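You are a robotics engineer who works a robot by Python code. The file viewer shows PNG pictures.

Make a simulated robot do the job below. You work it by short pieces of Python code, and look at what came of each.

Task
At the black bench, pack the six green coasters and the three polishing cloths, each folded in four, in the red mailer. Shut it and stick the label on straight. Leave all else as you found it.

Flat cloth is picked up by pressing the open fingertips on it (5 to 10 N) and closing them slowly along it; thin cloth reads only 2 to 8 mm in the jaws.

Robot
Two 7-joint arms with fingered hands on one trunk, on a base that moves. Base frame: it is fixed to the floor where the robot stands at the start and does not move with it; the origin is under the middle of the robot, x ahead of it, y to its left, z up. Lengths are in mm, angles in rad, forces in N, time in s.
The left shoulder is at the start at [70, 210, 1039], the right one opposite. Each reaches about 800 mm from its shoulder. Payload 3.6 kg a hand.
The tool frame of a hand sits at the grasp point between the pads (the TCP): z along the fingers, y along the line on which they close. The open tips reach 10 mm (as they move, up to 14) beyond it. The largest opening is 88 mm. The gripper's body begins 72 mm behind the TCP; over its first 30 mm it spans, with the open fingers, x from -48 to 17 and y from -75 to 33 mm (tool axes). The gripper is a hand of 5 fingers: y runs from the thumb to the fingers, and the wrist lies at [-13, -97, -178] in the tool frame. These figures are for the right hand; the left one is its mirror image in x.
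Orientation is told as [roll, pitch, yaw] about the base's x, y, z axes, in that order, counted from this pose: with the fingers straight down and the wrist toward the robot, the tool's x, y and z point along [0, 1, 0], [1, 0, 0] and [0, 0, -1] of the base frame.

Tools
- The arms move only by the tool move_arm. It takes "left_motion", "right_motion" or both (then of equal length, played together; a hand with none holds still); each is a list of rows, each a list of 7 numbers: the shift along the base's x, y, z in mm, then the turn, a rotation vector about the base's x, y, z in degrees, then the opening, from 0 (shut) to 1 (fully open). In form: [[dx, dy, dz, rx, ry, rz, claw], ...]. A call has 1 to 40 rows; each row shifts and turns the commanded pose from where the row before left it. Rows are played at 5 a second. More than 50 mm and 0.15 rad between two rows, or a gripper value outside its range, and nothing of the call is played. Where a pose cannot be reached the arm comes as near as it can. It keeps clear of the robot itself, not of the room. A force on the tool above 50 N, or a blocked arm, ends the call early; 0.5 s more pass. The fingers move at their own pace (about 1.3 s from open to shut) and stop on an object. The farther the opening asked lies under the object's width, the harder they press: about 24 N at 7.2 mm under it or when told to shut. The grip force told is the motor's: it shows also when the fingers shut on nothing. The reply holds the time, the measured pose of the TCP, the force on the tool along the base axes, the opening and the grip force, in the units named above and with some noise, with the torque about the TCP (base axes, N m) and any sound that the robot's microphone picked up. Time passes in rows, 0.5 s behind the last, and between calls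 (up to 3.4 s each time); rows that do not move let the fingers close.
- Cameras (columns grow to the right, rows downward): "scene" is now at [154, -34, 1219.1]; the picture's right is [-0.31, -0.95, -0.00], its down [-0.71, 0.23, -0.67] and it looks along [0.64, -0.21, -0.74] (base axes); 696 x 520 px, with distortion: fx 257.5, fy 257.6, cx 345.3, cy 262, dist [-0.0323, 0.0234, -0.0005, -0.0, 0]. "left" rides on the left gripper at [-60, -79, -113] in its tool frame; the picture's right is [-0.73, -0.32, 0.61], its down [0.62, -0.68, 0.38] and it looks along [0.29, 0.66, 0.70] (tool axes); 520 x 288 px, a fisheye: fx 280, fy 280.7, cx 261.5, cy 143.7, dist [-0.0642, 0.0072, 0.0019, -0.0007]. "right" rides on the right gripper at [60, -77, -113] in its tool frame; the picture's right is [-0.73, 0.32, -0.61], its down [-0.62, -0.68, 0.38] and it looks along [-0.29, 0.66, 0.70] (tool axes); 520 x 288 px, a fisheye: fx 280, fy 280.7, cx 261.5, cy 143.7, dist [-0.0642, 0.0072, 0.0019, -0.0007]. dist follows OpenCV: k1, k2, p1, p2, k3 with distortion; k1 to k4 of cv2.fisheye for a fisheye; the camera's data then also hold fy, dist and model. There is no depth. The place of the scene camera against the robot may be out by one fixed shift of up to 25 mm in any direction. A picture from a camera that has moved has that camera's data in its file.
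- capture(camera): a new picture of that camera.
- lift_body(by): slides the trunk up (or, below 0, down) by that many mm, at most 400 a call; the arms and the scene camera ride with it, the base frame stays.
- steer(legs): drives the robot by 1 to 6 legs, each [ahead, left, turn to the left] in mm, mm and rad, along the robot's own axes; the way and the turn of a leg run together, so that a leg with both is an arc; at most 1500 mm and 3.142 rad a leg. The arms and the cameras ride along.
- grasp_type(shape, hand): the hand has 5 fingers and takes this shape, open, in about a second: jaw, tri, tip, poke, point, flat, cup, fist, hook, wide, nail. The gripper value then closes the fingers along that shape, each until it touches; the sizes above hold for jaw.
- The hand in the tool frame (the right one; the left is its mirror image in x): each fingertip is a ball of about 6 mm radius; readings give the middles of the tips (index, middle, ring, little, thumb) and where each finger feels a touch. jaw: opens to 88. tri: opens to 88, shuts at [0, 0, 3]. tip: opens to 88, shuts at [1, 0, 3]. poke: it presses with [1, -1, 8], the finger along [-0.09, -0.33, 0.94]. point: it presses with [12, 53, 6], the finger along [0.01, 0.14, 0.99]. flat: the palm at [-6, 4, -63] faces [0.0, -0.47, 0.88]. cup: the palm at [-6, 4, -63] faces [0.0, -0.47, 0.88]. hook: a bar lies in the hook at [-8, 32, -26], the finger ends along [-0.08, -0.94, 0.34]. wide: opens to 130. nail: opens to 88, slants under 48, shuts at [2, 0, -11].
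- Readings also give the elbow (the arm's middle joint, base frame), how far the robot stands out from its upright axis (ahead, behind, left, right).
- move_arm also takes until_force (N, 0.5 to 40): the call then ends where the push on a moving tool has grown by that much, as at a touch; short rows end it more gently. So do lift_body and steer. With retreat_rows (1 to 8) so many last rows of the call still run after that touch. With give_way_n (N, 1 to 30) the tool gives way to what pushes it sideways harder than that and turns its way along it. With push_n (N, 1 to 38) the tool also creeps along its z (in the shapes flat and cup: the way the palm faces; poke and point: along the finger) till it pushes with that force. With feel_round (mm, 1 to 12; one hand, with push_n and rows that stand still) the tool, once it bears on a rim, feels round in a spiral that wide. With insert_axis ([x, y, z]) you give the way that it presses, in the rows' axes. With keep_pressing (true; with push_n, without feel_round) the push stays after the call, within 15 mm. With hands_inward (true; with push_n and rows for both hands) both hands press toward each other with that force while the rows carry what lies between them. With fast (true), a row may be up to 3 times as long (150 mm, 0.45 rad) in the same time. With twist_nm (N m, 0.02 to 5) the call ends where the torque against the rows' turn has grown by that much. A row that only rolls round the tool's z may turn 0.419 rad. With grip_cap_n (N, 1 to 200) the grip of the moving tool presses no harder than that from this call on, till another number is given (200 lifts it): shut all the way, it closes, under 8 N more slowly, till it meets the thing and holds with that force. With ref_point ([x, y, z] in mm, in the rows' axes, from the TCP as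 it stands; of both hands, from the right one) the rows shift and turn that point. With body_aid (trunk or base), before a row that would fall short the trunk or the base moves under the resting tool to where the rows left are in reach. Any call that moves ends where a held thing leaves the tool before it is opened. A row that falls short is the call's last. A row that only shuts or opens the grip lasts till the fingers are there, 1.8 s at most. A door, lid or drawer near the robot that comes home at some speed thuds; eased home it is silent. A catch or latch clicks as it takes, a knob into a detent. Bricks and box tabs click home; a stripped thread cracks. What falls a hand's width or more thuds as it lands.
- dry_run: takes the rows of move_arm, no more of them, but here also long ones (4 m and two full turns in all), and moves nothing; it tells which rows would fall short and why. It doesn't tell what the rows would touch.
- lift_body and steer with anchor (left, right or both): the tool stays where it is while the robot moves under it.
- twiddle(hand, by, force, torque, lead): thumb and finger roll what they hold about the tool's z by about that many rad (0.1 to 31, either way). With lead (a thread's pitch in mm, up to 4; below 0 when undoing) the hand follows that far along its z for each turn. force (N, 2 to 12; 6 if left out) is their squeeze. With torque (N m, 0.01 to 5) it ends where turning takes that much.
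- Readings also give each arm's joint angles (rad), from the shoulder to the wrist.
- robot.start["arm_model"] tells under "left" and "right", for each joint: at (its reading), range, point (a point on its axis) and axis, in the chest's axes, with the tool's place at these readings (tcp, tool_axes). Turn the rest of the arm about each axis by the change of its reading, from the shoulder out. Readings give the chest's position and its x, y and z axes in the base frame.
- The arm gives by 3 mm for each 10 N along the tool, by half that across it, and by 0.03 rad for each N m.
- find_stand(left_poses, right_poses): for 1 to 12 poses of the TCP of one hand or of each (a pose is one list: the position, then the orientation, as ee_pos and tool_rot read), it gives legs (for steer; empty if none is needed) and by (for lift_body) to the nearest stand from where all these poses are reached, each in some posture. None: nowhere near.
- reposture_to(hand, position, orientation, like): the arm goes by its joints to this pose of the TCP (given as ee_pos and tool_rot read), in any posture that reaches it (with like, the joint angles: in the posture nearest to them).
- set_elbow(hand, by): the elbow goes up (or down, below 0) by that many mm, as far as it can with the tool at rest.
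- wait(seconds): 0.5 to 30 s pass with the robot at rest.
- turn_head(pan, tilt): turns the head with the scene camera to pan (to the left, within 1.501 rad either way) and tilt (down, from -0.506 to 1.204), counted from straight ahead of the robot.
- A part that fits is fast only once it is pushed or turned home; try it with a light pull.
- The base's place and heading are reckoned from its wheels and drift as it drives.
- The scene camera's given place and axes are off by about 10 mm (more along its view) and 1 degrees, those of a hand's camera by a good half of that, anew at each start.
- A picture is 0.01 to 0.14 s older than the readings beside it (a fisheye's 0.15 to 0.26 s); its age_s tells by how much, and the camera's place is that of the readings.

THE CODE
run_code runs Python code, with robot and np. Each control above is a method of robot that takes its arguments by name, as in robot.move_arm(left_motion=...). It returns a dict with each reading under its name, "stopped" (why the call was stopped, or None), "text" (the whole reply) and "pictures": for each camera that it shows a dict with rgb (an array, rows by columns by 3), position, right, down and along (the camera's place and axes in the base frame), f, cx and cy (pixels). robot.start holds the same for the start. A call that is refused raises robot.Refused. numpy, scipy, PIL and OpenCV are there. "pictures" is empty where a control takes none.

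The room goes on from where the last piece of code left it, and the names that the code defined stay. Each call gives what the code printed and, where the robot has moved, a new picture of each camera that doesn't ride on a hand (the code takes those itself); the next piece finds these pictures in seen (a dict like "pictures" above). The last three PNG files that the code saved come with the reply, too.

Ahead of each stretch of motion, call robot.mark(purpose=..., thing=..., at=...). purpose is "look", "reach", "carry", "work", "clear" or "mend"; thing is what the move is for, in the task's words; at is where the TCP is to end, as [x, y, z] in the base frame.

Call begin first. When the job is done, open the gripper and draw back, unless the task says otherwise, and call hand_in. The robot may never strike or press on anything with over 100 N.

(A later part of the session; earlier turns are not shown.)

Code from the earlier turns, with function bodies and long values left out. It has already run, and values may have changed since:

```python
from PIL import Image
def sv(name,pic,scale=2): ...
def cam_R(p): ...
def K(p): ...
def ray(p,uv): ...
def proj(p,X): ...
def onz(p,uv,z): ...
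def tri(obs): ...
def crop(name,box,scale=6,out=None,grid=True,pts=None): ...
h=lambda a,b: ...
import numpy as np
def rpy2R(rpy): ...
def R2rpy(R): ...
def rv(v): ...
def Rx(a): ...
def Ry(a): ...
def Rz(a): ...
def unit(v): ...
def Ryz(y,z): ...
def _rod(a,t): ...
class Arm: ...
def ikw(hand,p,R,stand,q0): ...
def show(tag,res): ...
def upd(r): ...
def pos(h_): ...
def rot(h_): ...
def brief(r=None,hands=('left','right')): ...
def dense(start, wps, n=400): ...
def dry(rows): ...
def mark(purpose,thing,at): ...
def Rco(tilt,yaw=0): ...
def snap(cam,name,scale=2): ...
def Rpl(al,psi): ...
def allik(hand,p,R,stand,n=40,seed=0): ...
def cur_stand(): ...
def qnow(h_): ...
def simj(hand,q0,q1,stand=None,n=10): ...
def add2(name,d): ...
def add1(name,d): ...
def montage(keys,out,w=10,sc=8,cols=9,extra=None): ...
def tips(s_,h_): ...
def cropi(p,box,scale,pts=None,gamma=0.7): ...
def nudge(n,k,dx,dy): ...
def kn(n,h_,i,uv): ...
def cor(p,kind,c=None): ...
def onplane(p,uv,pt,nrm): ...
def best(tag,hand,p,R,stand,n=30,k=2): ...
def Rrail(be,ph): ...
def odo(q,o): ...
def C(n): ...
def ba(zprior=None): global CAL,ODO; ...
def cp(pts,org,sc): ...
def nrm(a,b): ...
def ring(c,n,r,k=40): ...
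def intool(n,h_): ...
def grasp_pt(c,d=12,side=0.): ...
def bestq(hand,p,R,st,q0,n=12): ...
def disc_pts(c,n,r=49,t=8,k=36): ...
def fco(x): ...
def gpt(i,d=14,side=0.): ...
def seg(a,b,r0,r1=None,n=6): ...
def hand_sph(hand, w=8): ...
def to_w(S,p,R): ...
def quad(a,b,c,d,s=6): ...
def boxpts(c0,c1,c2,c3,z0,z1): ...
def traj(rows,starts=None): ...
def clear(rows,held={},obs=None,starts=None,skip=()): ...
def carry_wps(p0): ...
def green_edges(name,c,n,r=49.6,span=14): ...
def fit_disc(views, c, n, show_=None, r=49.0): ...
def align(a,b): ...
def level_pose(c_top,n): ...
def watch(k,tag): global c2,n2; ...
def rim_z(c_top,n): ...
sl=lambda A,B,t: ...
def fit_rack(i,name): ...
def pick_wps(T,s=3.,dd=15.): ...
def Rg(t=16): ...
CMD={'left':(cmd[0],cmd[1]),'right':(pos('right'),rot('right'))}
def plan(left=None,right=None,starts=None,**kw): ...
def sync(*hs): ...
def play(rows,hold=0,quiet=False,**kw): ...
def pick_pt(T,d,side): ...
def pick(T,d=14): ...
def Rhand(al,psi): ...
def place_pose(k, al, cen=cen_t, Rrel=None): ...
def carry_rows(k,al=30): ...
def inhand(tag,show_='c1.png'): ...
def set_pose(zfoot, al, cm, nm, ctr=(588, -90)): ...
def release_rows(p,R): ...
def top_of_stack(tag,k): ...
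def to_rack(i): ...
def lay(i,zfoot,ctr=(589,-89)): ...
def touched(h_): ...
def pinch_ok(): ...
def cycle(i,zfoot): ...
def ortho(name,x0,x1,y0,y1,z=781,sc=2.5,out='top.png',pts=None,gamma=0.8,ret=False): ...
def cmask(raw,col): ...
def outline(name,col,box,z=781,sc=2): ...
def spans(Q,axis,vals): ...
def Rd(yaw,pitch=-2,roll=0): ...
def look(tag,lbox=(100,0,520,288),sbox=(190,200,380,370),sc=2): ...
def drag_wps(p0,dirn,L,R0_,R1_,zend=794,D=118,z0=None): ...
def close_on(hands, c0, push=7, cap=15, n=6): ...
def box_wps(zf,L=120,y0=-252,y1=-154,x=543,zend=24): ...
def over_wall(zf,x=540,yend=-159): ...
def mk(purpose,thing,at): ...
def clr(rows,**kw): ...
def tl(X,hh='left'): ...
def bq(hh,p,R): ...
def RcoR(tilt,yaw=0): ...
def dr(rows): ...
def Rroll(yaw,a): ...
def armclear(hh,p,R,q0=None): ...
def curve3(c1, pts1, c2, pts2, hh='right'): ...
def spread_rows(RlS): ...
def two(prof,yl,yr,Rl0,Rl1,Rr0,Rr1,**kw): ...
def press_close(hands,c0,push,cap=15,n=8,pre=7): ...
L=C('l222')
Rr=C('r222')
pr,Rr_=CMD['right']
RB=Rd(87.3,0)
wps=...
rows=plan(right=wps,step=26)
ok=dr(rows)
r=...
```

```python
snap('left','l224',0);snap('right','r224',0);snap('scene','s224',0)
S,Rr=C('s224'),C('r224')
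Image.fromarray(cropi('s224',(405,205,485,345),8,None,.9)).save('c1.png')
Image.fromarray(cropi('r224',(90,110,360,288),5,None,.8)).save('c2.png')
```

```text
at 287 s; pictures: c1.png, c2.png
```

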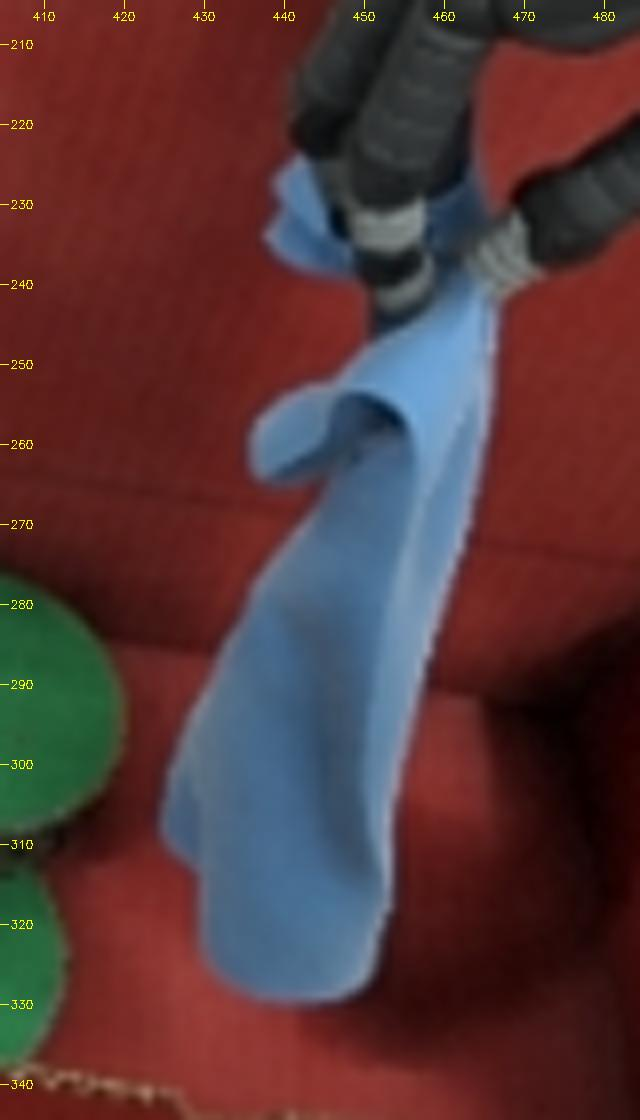

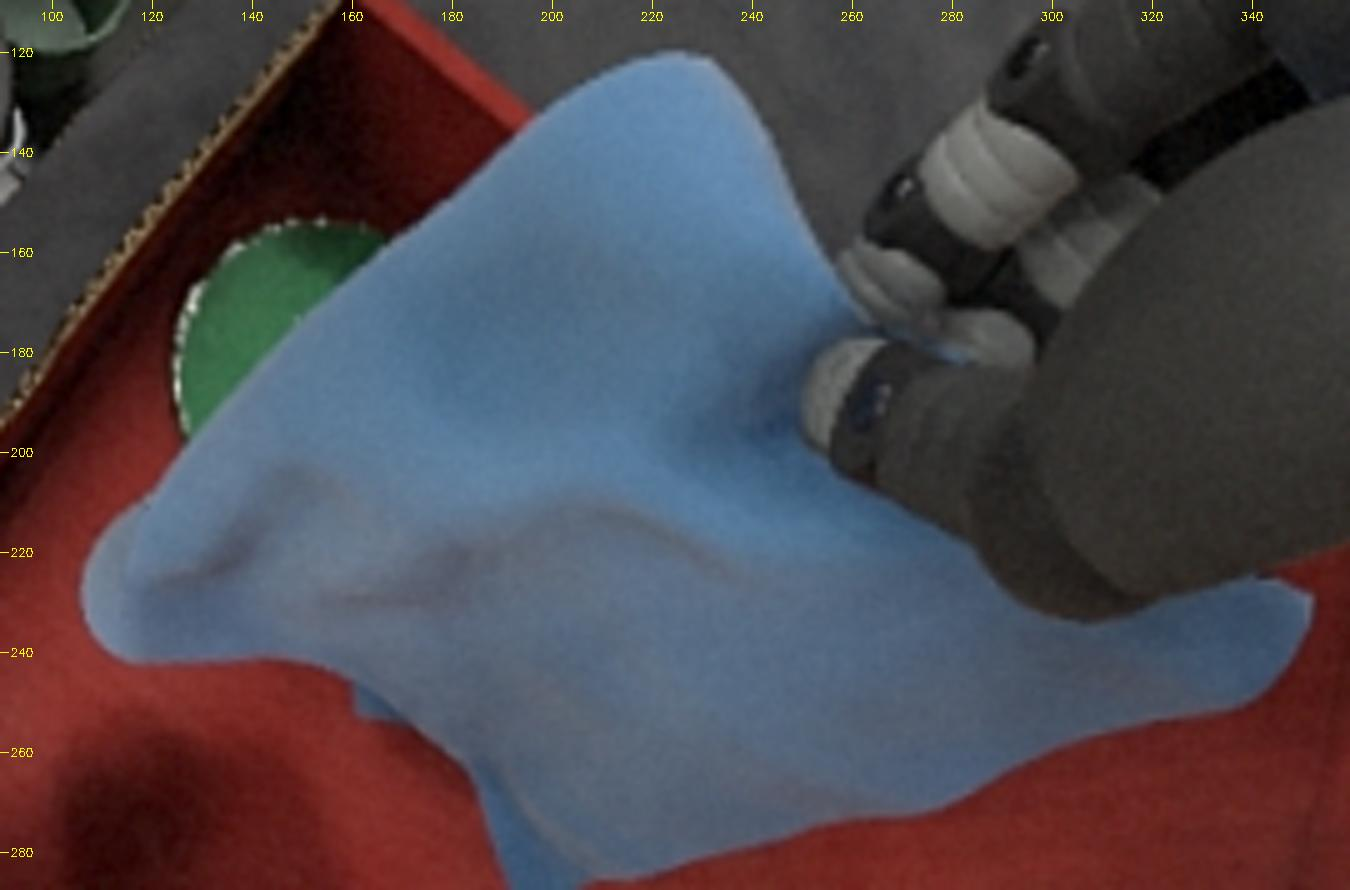

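```python
print('U',tri([(S,(441,329.5)),(Rr,(107,228))]),tri([(S,(450,325)),(Rr,(113,241))]))
print('Lc',tri([(S,(425,309)),(Rr,(161,253))]))
print('ridge near',tri([(S,(450,254)),(Rr,(226,120))]))
print('ridge far',tri([(S,(460,219)),(Rr,(352,230))]))
p=pos('right')
for yy,zz,pt in [(-200,900,0),(-230,880,0),(-240,870,-10),(-245,865,-15),(-220,830,0),(-235,835,-15),(-215,800,0),(-225,805,-15),(-200,795,0),(-190,795,0)]:
    R=Rd(87.3,pt);P_=np.array([545,yy,zz],float)
    d=clear({'right_motion':[[0,0,0,0,0,0,0]]},starts={'right':(P_,R,0),'left':(CMD['left'][0],CMD['left'][1],.6)}) if 0 else None
    rows=plan(right=[(P_,R,0)],step=45)
    import io,contextlib
    with contextlib.redirect_stdout(io.StringIO()): d=clear(rows)
    print(yy,zz,pt,{k[1]:(round(float(v[0])),v[1]) for k,v in d.items() if v[0]<45 and k[0]=='right'},len(rows['right_motion']),bq('right',P_,R))
```

```text
U (array([ 495.6, -175. ,  831.9]), array([1.2, 1.2])) (array([ 505.1, -187.7,  842.9]), array([2.4, 2.4]))
Lc (array([ 573.8, -158.3,  780.9]), array([3.3, 3.3]))
ridge near (array([ 509. , -124.9, 1039.7]), array([0.5, 0.5]))
ridge far (array([ 590.8, -149.1, 1052.4]), array([11.1, 11.1]))
-200 900 0 {'lid': (32, 4)} 5 (0.48, [1.74, 1.35, -1.89, 2.03, 2.02, -0.94, -0.87])
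-230 880 0 {'lid': (33, 4)} 6 (0.47, [1.71, 1.4, -1.92, 1.99, 2.05, -0.94, -0.99])
-240 870 -10 {'box': (27, 6), 'lid': (33, 6)} 6 (0.53, [1.63, 1.46, -1.93, 1.91, 2.3, -0.88, -1.3])
-245 865 -15 {'box': (17, 6), 'lid': (34, 6)} 6 (0.48, [1.05, 1.48, -1.36, 1.87, 2.38, -0.91, -1.41])
-220 830 0 {'box': (18, 7), 'lid': (31, 7), 'bench': (41, 7)} 7 (0.56, [1.38, 1.35, -1.72, 1.95, 1.97, -0.85, -1.01])
-235 835 -15 {'box': (-1, 7), 'lid': (32, 6)} 7 (0.49, [1.0, 1.43, -1.39, 1.84, 2.37, -0.85, -1.46])
-215 800 0 {'box': (13, 8), 'lid': (31, 8), 'bench': (11, 8), 'stack': (41, 8)} 8 (0.6, [1.36, 1.31, -1.8, 1.91, 1.97, -0.76, -1.05])
-225 805 -15 {'box': (-13, 7), 'lid': (30, 6), 'bench': (16, 7), 'dresser': (37, 7)} 7 (0.5, [0.94, 1.38, -1.4, 1.81, 2.37, -0.79, -1.5])
-200 795 0 {'box': (27, 8), 'lid': (31, 8), 'bench': (7, 8), 'stack': (26, 8)} 8 (0.59, [1.11, 1.28, -1.51, 1.92, 1.86, -0.81, -0.97])
-190 795 0 {'box': (35, 8), 'lid': (32, 8), 'bench': (6, 8), 'stack': (17, 8)} 8 (0.59, [1.04, 1.26, -1.43, 1.93, 1.81, -0.82, -0.92])
at 287 s; pictures: none, as the robot has not moved
```

```python
sync('right')
wps=[(np.array([546,y,z],float),Rd(87.3,pt),0) for y,z,pt in [(-122,1022,0),(-120,1002,0),(-140,983,0),(-170,955,1),(-203,918,3),(-230,885,5),(-238,868,6)]]
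rows=plan(right=wps,step=15)
ok=dr(rows);clr(rows)
if ok:
    mk('work','blue polishing cloth',wps[-1][0])
    r=play(rows,hold=1)
    look('225',sbox=(350,210,530,380))
```

```text
17 every row is in reach
{'r:box': (33, 17), 'r:lid': (32, 12)}
t 290.4 stopped: None
  right [545.7, -238.1, 867.4] [-0.003, 0.106, 1.527] F [0.3, 2.3, 2.2] w 6.2 gf 18.5 q [1.27, 1.39, -1.44, 2.01, 1.85, -1.05, -0.86] elb [329.0, -502.0, 1096.0]
  ! right joints allow a turn about the tool's z of: [1.571, -1.396]
at 290 s; pictures: scene, c2.png, c1.png
```

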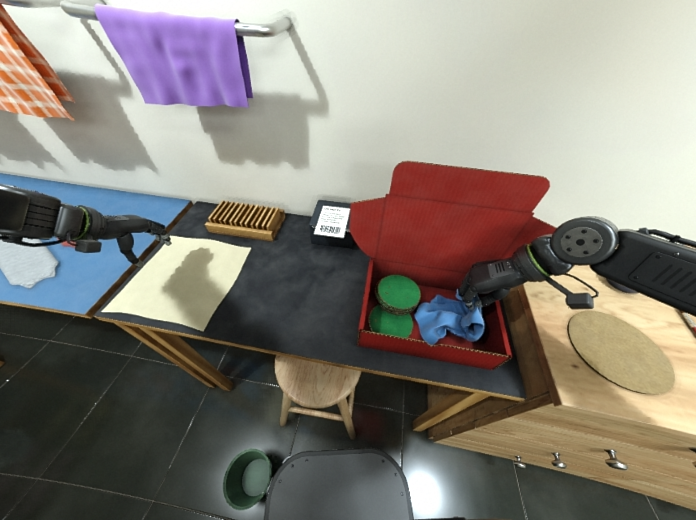

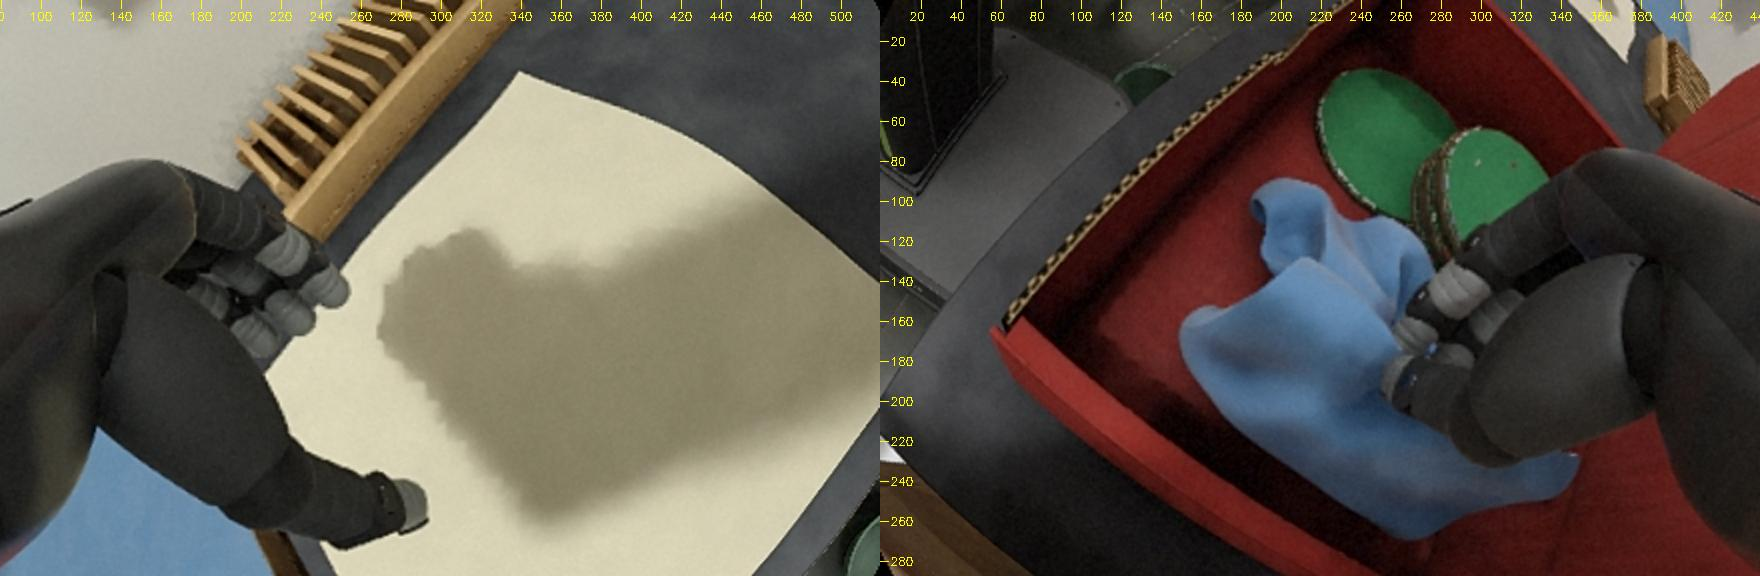

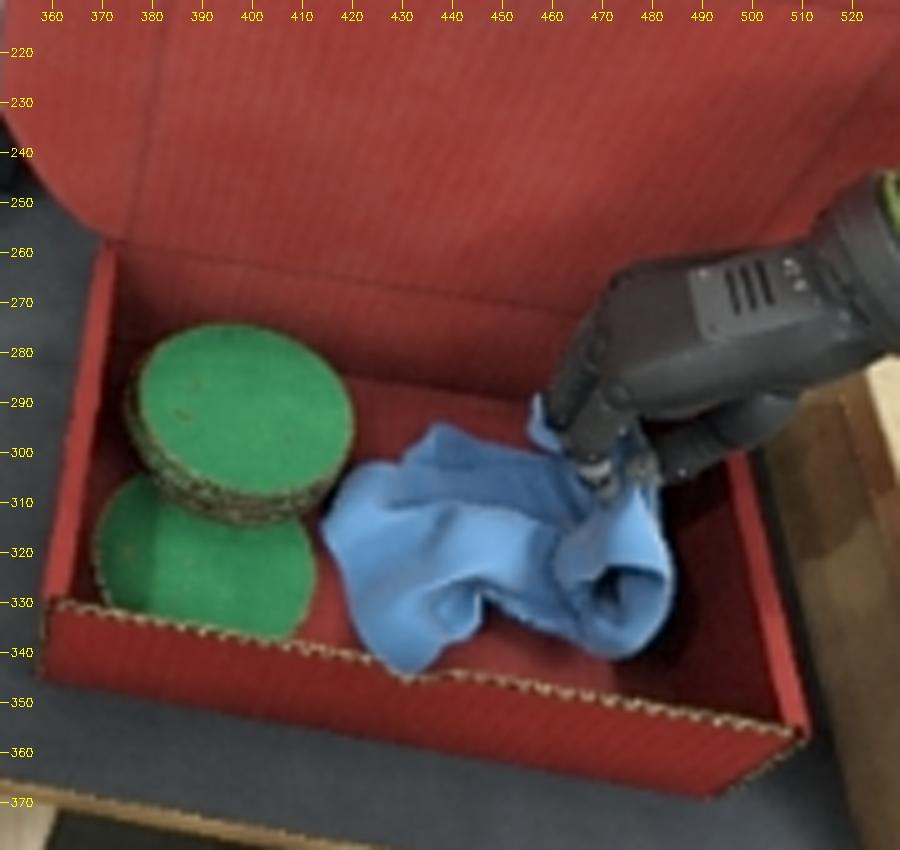

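```python
snap('right','r226',0);snap('scene','s226',0)
S,Rr=C('s226'),C('r226')
Image.fromarray(cropi('s226',(405,280,495,352),13,None,.9)).save('c1.png')
Image.fromarray(cropi('r226',(140,70,360,280),5,None,.7)).save('c2.png')
for uv in [(437,295),(414,315),(421,303),(430,343),(445,328),(470,341)]:print(uv,[onz(S,uv,z).round(0) for z in(785,800,815)])
for uv in [(187,97),(200,88),(250,107),(268,118),(276,140),(150,165),(265,268)]:print(uv,[onz(Rr,uv,z).round(0) for z in(785,800,815)])
```

```text
(437, 295) [array([ 611., -191.,  785.]), array([ 601., -185.,  800.]), array([ 591., -180.,  815.])]
(414, 315) [array([ 549., -133.,  785.]), array([ 540., -129.,  800.]), array([ 531., -125.,  815.])]
(421, 303) [array([ 583., -150.,  785.]), array([ 573., -146.,  800.]), array([ 564., -142.,  815.])]
(430, 343) [array([ 486., -164.,  785.]), array([ 479., -160.,  800.]), array([ 472., -155.,  815.])]
(445, 328) [array([ 526., -200.,  785.]), array([ 518., -195.,  800.]), array([ 510., -189.,  815.])]
(470, 341) [array([ 502., -251.,  785.]), array([ 495., -244.,  800.]), array([ 488., -237.,  815.])]
(187, 97) [array([ 486., -165.,  785.]), array([ 485., -175.,  800.]), array([ 485., -185.,  815.])]
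(200, 88) [array([ 490., -149.,  785.]), array([ 489., -160.,  800.]), array([ 489., -172.,  815.])]
(250, 107) [array([ 539., -129.,  785.]), array([ 535., -142.,  800.]), array([ 531., -154.,  815.])]
(268, 118) [array([ 561., -125.,  785.]), array([ 555., -138.,  800.]), array([ 549., -151.,  815.])]
(276, 140) [array([ 579., -140.,  785.]), array([ 572., -152.,  800.]), array([ 565., -164.,  815.])]
(150, 165) [array([ 493., -234.,  785.]), array([ 492., -239.,  800.]), array([ 492., -244.,  815.])]
(265, 268) [array([ 620., -255.,  785.]), array([ 610., -259.,  800.]), array([ 600., -262.,  815.])]
at 290 s; pictures: c1.png, c2.png
```

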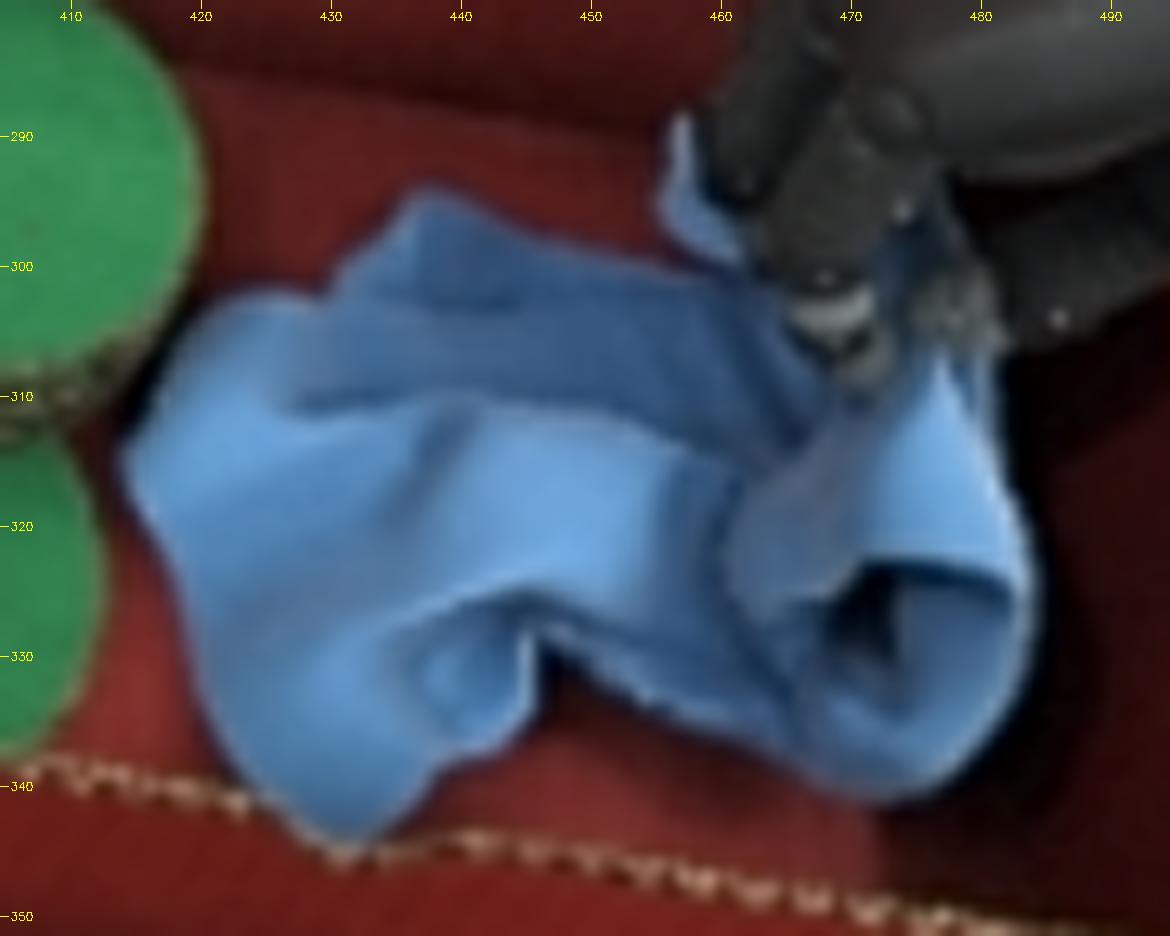

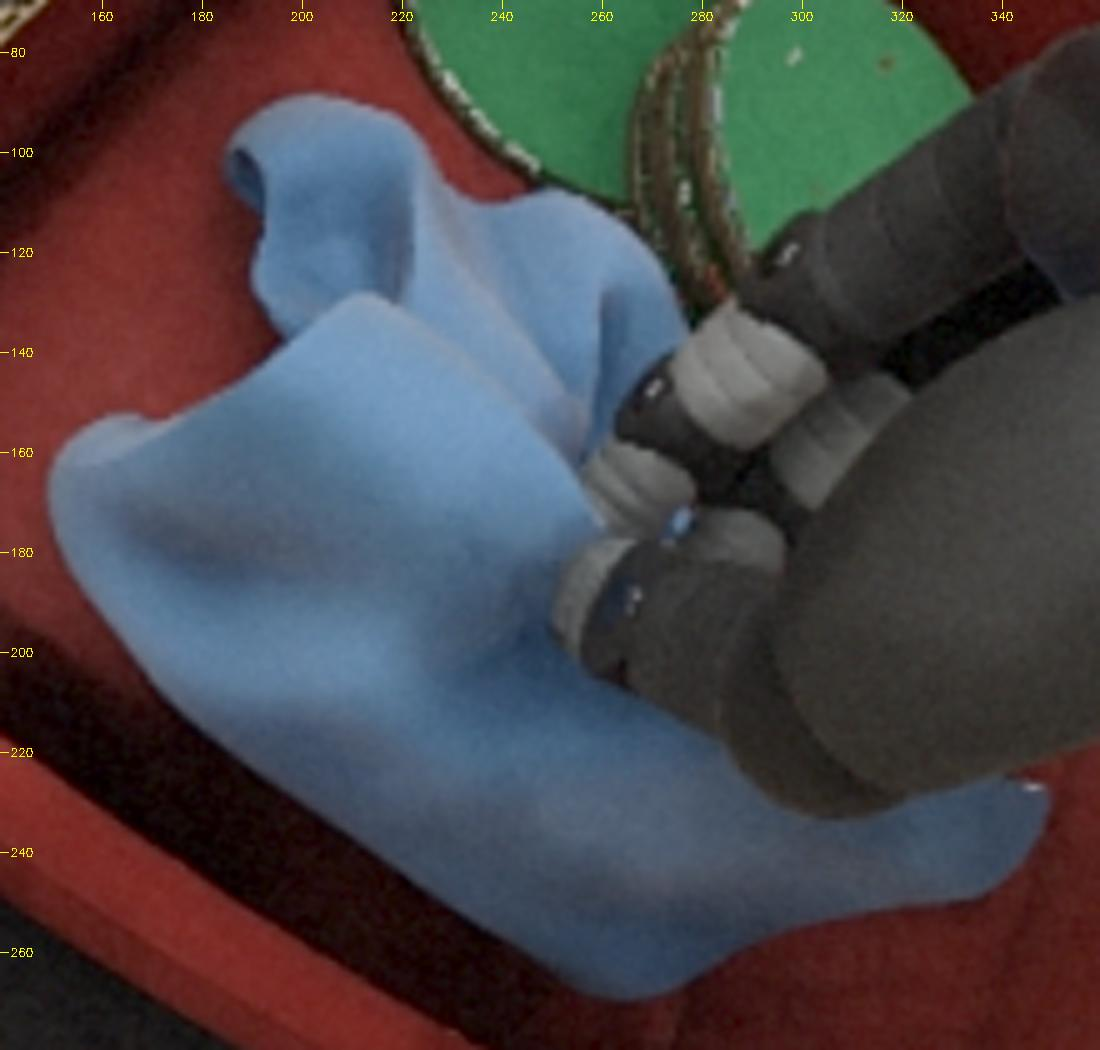

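```python
sync('right')
wps=[(np.array([x,y,z],float),Rd(88,pt),0) for x,y,z,pt in [(546,-222,905,4),(545,-190,965,2),(540,-150,1025,0),(530,-90,1045,0),(522,-30,1040,0)]]
rows=plan(right=wps,step=25)
ok=dr(rows);clr(rows)
if ok:
    mk('mend','blue polishing cloth',wps[-1][0])
    r=play(rows,hold=1)
    look('227',sbox=(290,160,500,380))
```

```text
14 every row is in reach
{'r:box': (38, 1), 'r:lid': (32, 4)}
t 293.9 stopped: None
  right [521.7, -29.6, 1040.1] [0.002, -0.002, 1.532] F [0.4, 2.4, 2.0] w 6.2 gf 18.0 q [1.68, 0.87, -1.36, 2.06, 1.87, -1.16, -0.15] elb [449.0, -401.0, 1147.0]
  ! right joints allow a turn about the tool's z of: [2.967, -1.047]
at 294 s; pictures: scene, c2.png, c1.png
```

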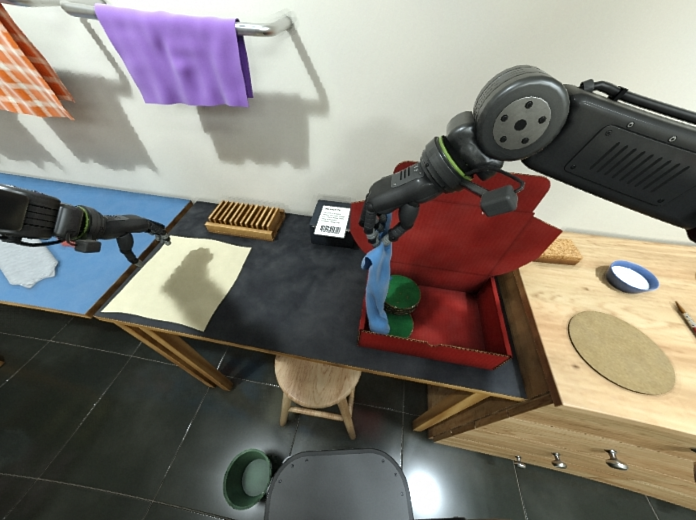

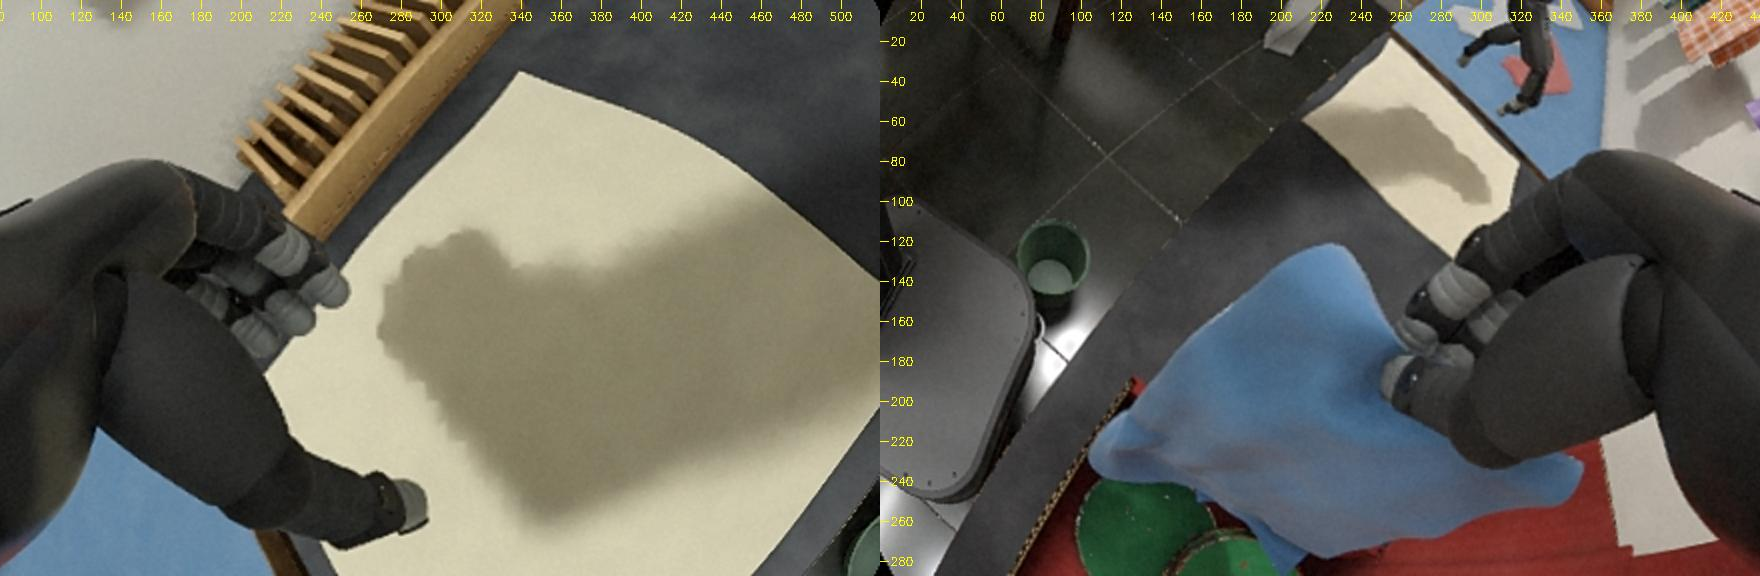

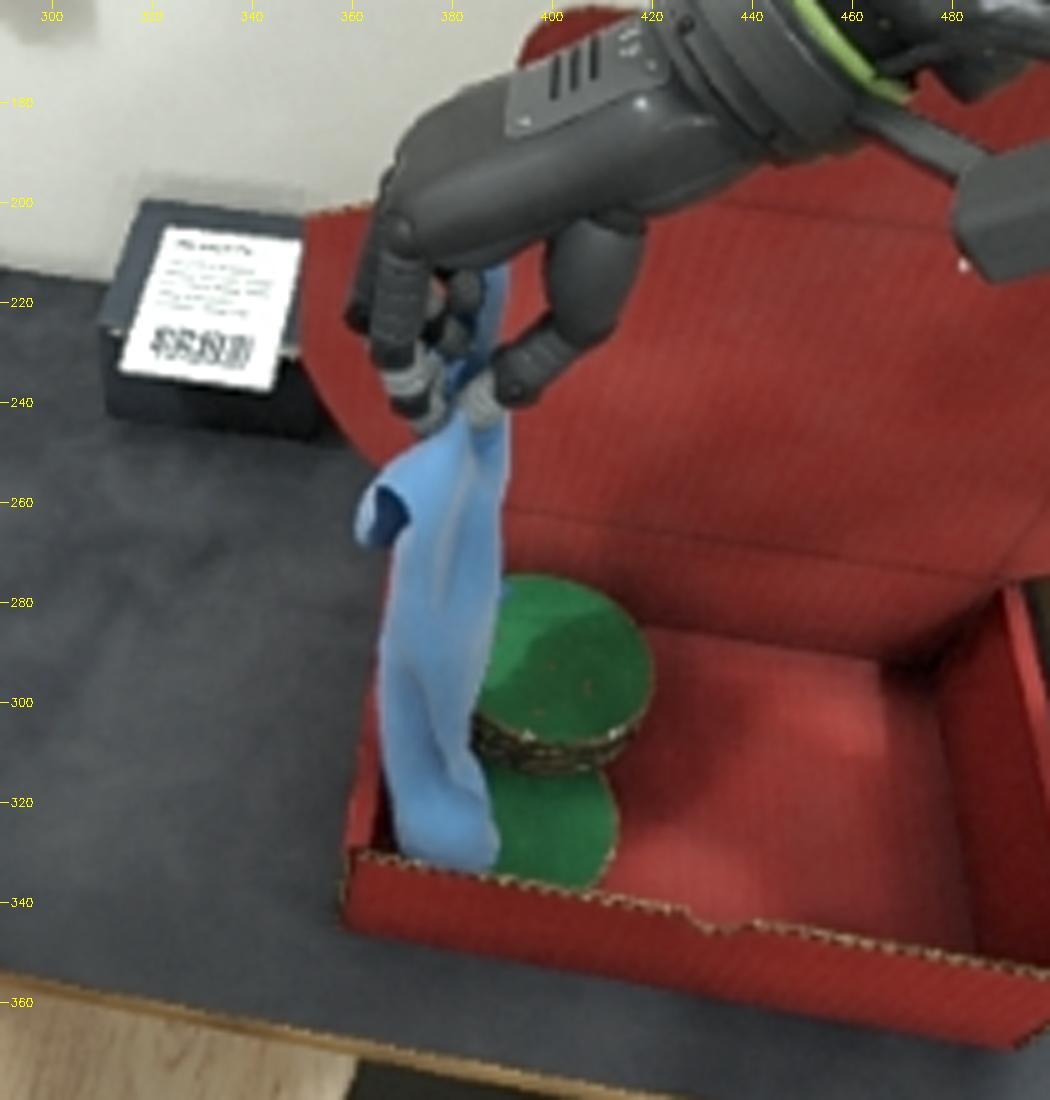

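```python
sync('right')
wps=[(np.array([x,y,z],float),Rd(90,0),0) for x,y,z in [(526,40,1012),(530,110,958),(532,168,897),(533,215,838),(533,240,812),(533,252,800)]]
rows=plan(right=wps,step=20)
ok=dr(rows);clr(rows)
if ok:
    mk('mend','blue polishing cloth',wps[-1][0])
    r=play(rows,hold=1)
    look('228',sbox=(200,240,380,370))
```

```text
21 every row is in reach
   near ('right', 'bench') 11 mm at row 21 [528.0, 257.0, 797.0]
{'r:bench': (11, 21)}
t 299.3 stopped: None
  right [533.0, 251.7, 799.9] [-0.003, 0.003, 1.569] F [-0.3, 2.9, 1.9] w 6.2 gf 17.9 q [1.27, -0.06, -1.62, 1.18, 1.41, -0.8, -0.18] elb [476.0, -128.0, 1027.0]
  ! right joints allow a turn about the tool's z of: [1.571, -0.698]
at 299 s; pictures: scene, c2.png, c1.png
```

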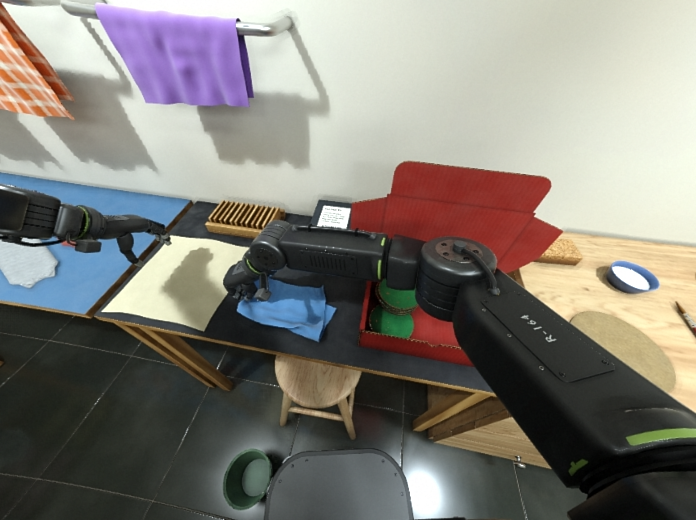

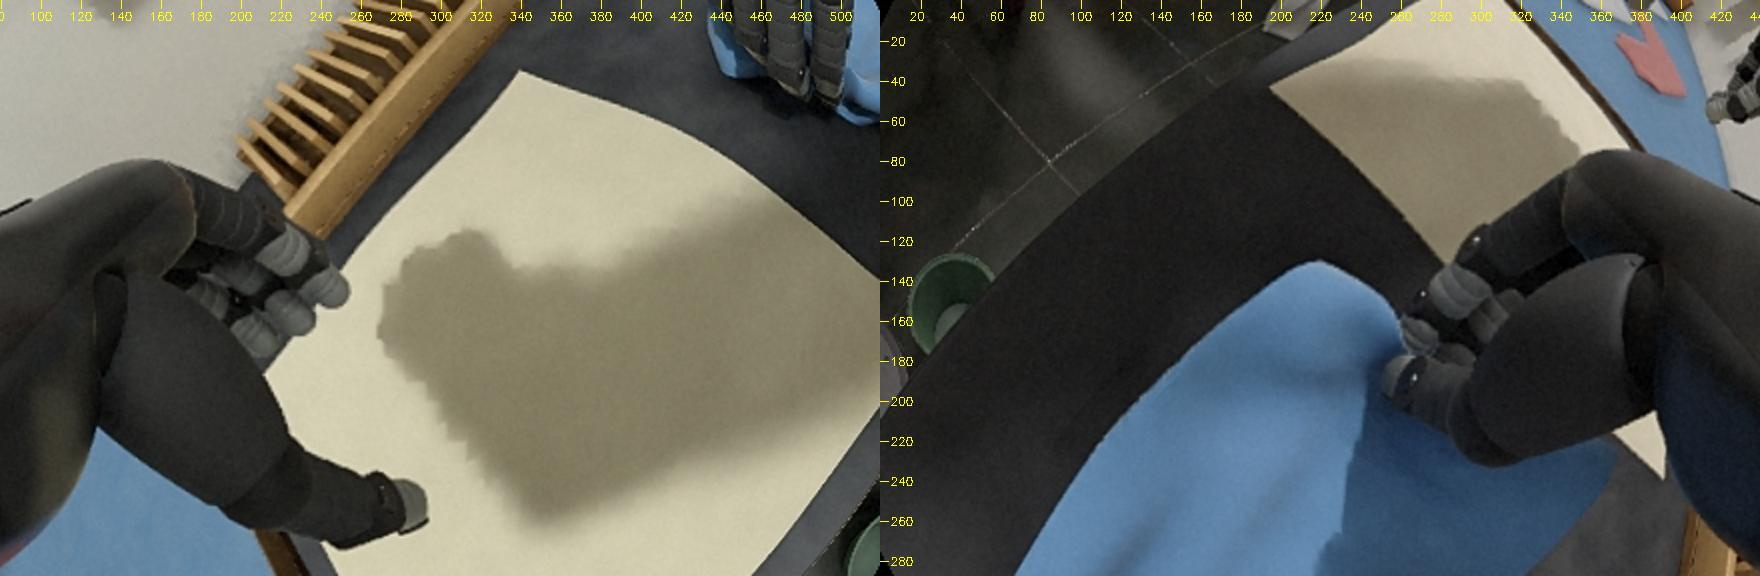

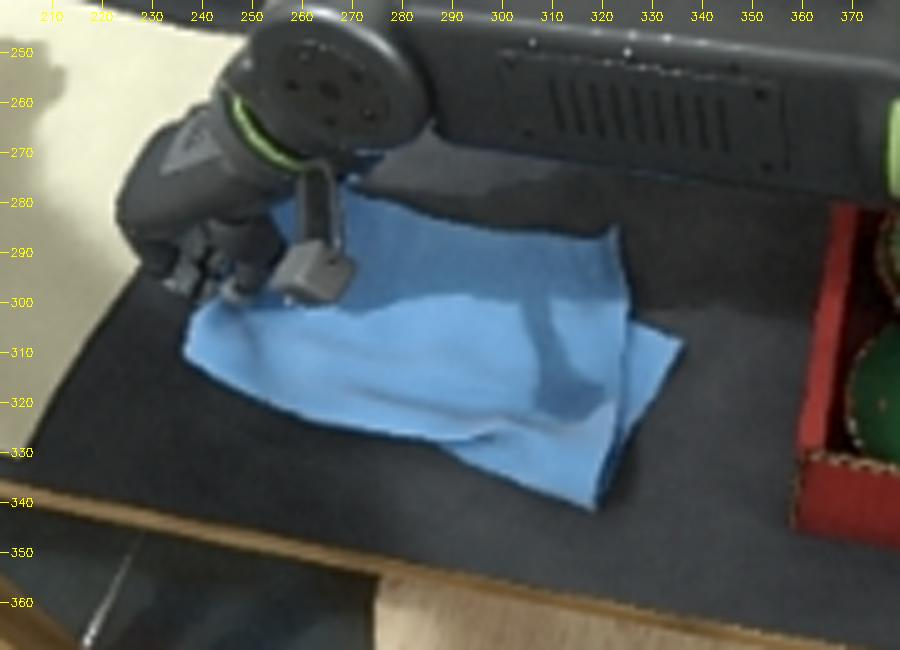

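```python
sync('right')
mk('mend','blue polishing cloth',[533,270,792])
r=play({'right_motion':[[0,0,-5,0,0,0,0],[0,0,-2,0,0,0,0]]},quiet=True)
r=play({'right_motion':[[0,0,0,0,0,0,0]]*2+[[0,3.5,0,0,0,0,c] for c in (.12,.2,.28,.36,.44)]},push_n=5.5)
sync('right');pr,Rr_=CMD['right']
RrD=Rd(4,-1)
rows=plan(right=[(pr+[0,0,25],Rr_,.45),(np.array([560,190,850.]),sl(Rr_,RrD,.5),.4),(np.array([583,108,845.]),RrD,.36)],step=35,rstep=8)
ok=dr(rows);clr(rows)
if ok:
    mk('mend','blue polishing cloth',[583,108,845])
    r=play(rows,hold=1)
    look('229',sbox=(200,240,380,370))
```

```text
t 301.9 stopped: None
  right [533.1, 269.6, 793.1] [-0.003, 0.003, 1.569] F [-0.3, 1.7, 2.6] w 42.6 gf 0.1 q [1.25, -0.13, -1.61, 1.07, 1.42, -0.79, -0.23] elb [467.0, -107.0, 1022.0]
  ! right joints allow a turn about the tool's z of: [1.396, -0.524]
13 every row is in reach
   near ('right', 'bench') 15 mm at row 1 [542.0, 294.0, 801.0]
{'r:bench': (15, 1)}
t 305.6 stopped: None
  right [583.0, 108.2, 845.1] [0.005, -0.021, 0.073] F [0.2, -0.3, -0.8] w 32.9 gf 0.0 q [1.55, 0.17, -1.86, 1.74, 0.83, -1.41, 1.84] elb [504.0, -194.0, 1106.0]
  ! right joints allow a turn about the tool's z of: [1.047, -1.222]
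at 306 s; pictures: scene, c2.png, c1.png
```

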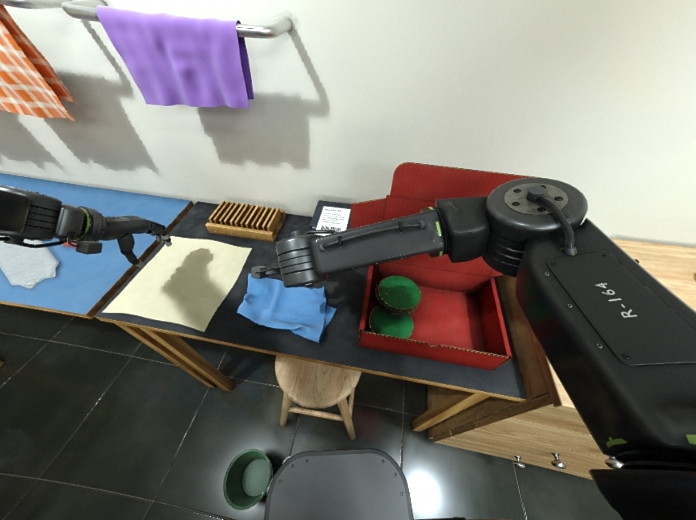

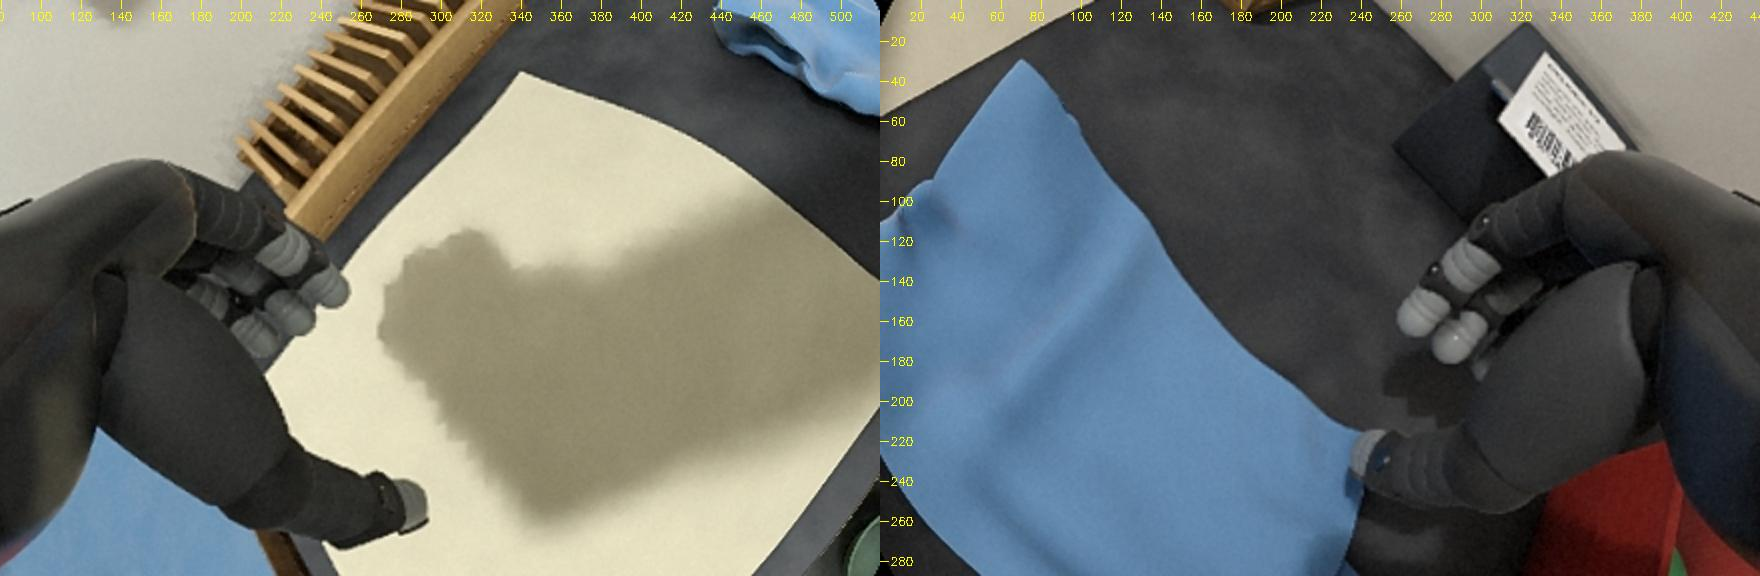

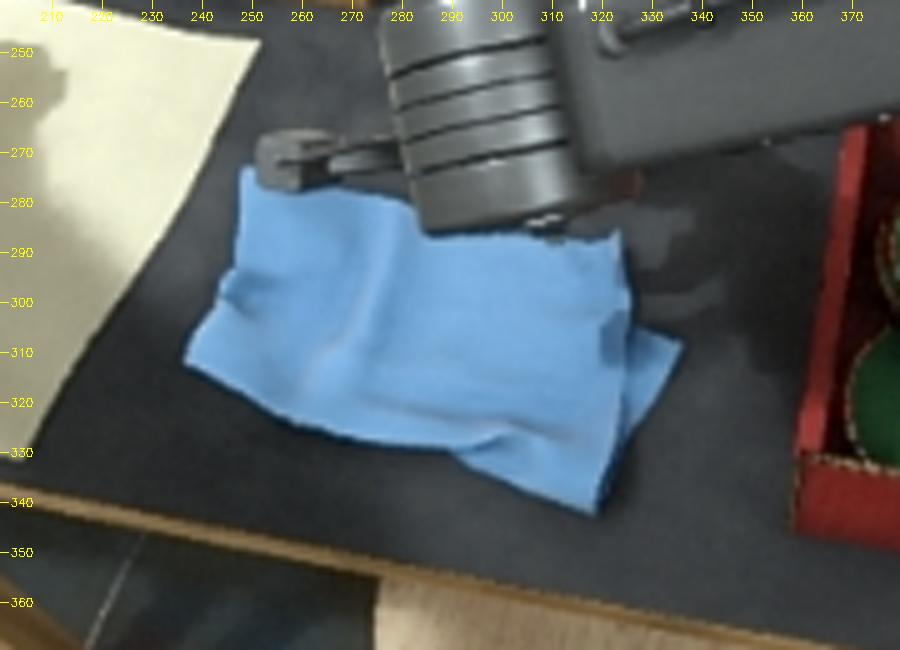

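```python
S,L,Rr=C('s229'),C('l229'),C('r229')
Image.fromarray(cropi('l229',(420,0,520,75),12,None,.9)).save('c3.png')
Image.fromarray(cropi('r229',(0,10,260,288),4,None,1.0)).save('c2.png')
Image.fromarray(cropi('s229',(230,262,345,350),11,None,1.2)).save('c1.png')
print('FL',tri([(S,(247.5,273)),(Rr,(70,29))]))
print('D',tri([(S,(323.5,285.5)),(Rr,(243,217))]))
for uv in [(236.5,311.5),(319,342.5),(336,308.5),(290,331),(260,325),(244,296)]:print(uv,onz(S,uv,783),onz(S,uv,795))
for uv in [(437,5),(438,24),(470,28),(490,42),(519,57)]:print('L',uv,onz(L,uv,783),onz(L,uv,795))
```

```text
FL (array([595.9, 276.4, 805.6]), array([0.2, 0.2]))
D (array([597. ,  88. , 787.4]), array([1.6, 1.6]))
(236.5, 311.5) [501.43 272.72 783.  ] [495.7 266.5 795. ]
(319, 342.5) [456.49  71.11 783.  ] [451.77  69.46 795.  ]
(336, 308.5) [542.54  48.   783.  ] [535.87  46.88 795.  ]
(290, 331) [472.99 138.79 783.  ] [467.9  135.61 795.  ]
(260, 325) [477.1  208.18 783.  ] [471.92 203.42 795.  ]
(244, 296) [543.79 271.42 783.  ] [537.09 265.23 795.  ]
L (437, 5) [609.66 230.03 783.  ] [602.04 241.95 795.  ]
L (438, 24) [597.17 257.04 783.  ] [590.3  267.35 795.  ]
L (470, 28) [563.7  245.89 783.  ] [558.82 256.86 795.  ]
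L (490, 42) [538.62 252.38 783.  ] [535.23 262.97 795.  ]
L (519, 57) [505.64 252.49 783.  ] [504.21 263.07 795.  ]
at 306 s; pictures: c3.png, c2.png, c1.png
```

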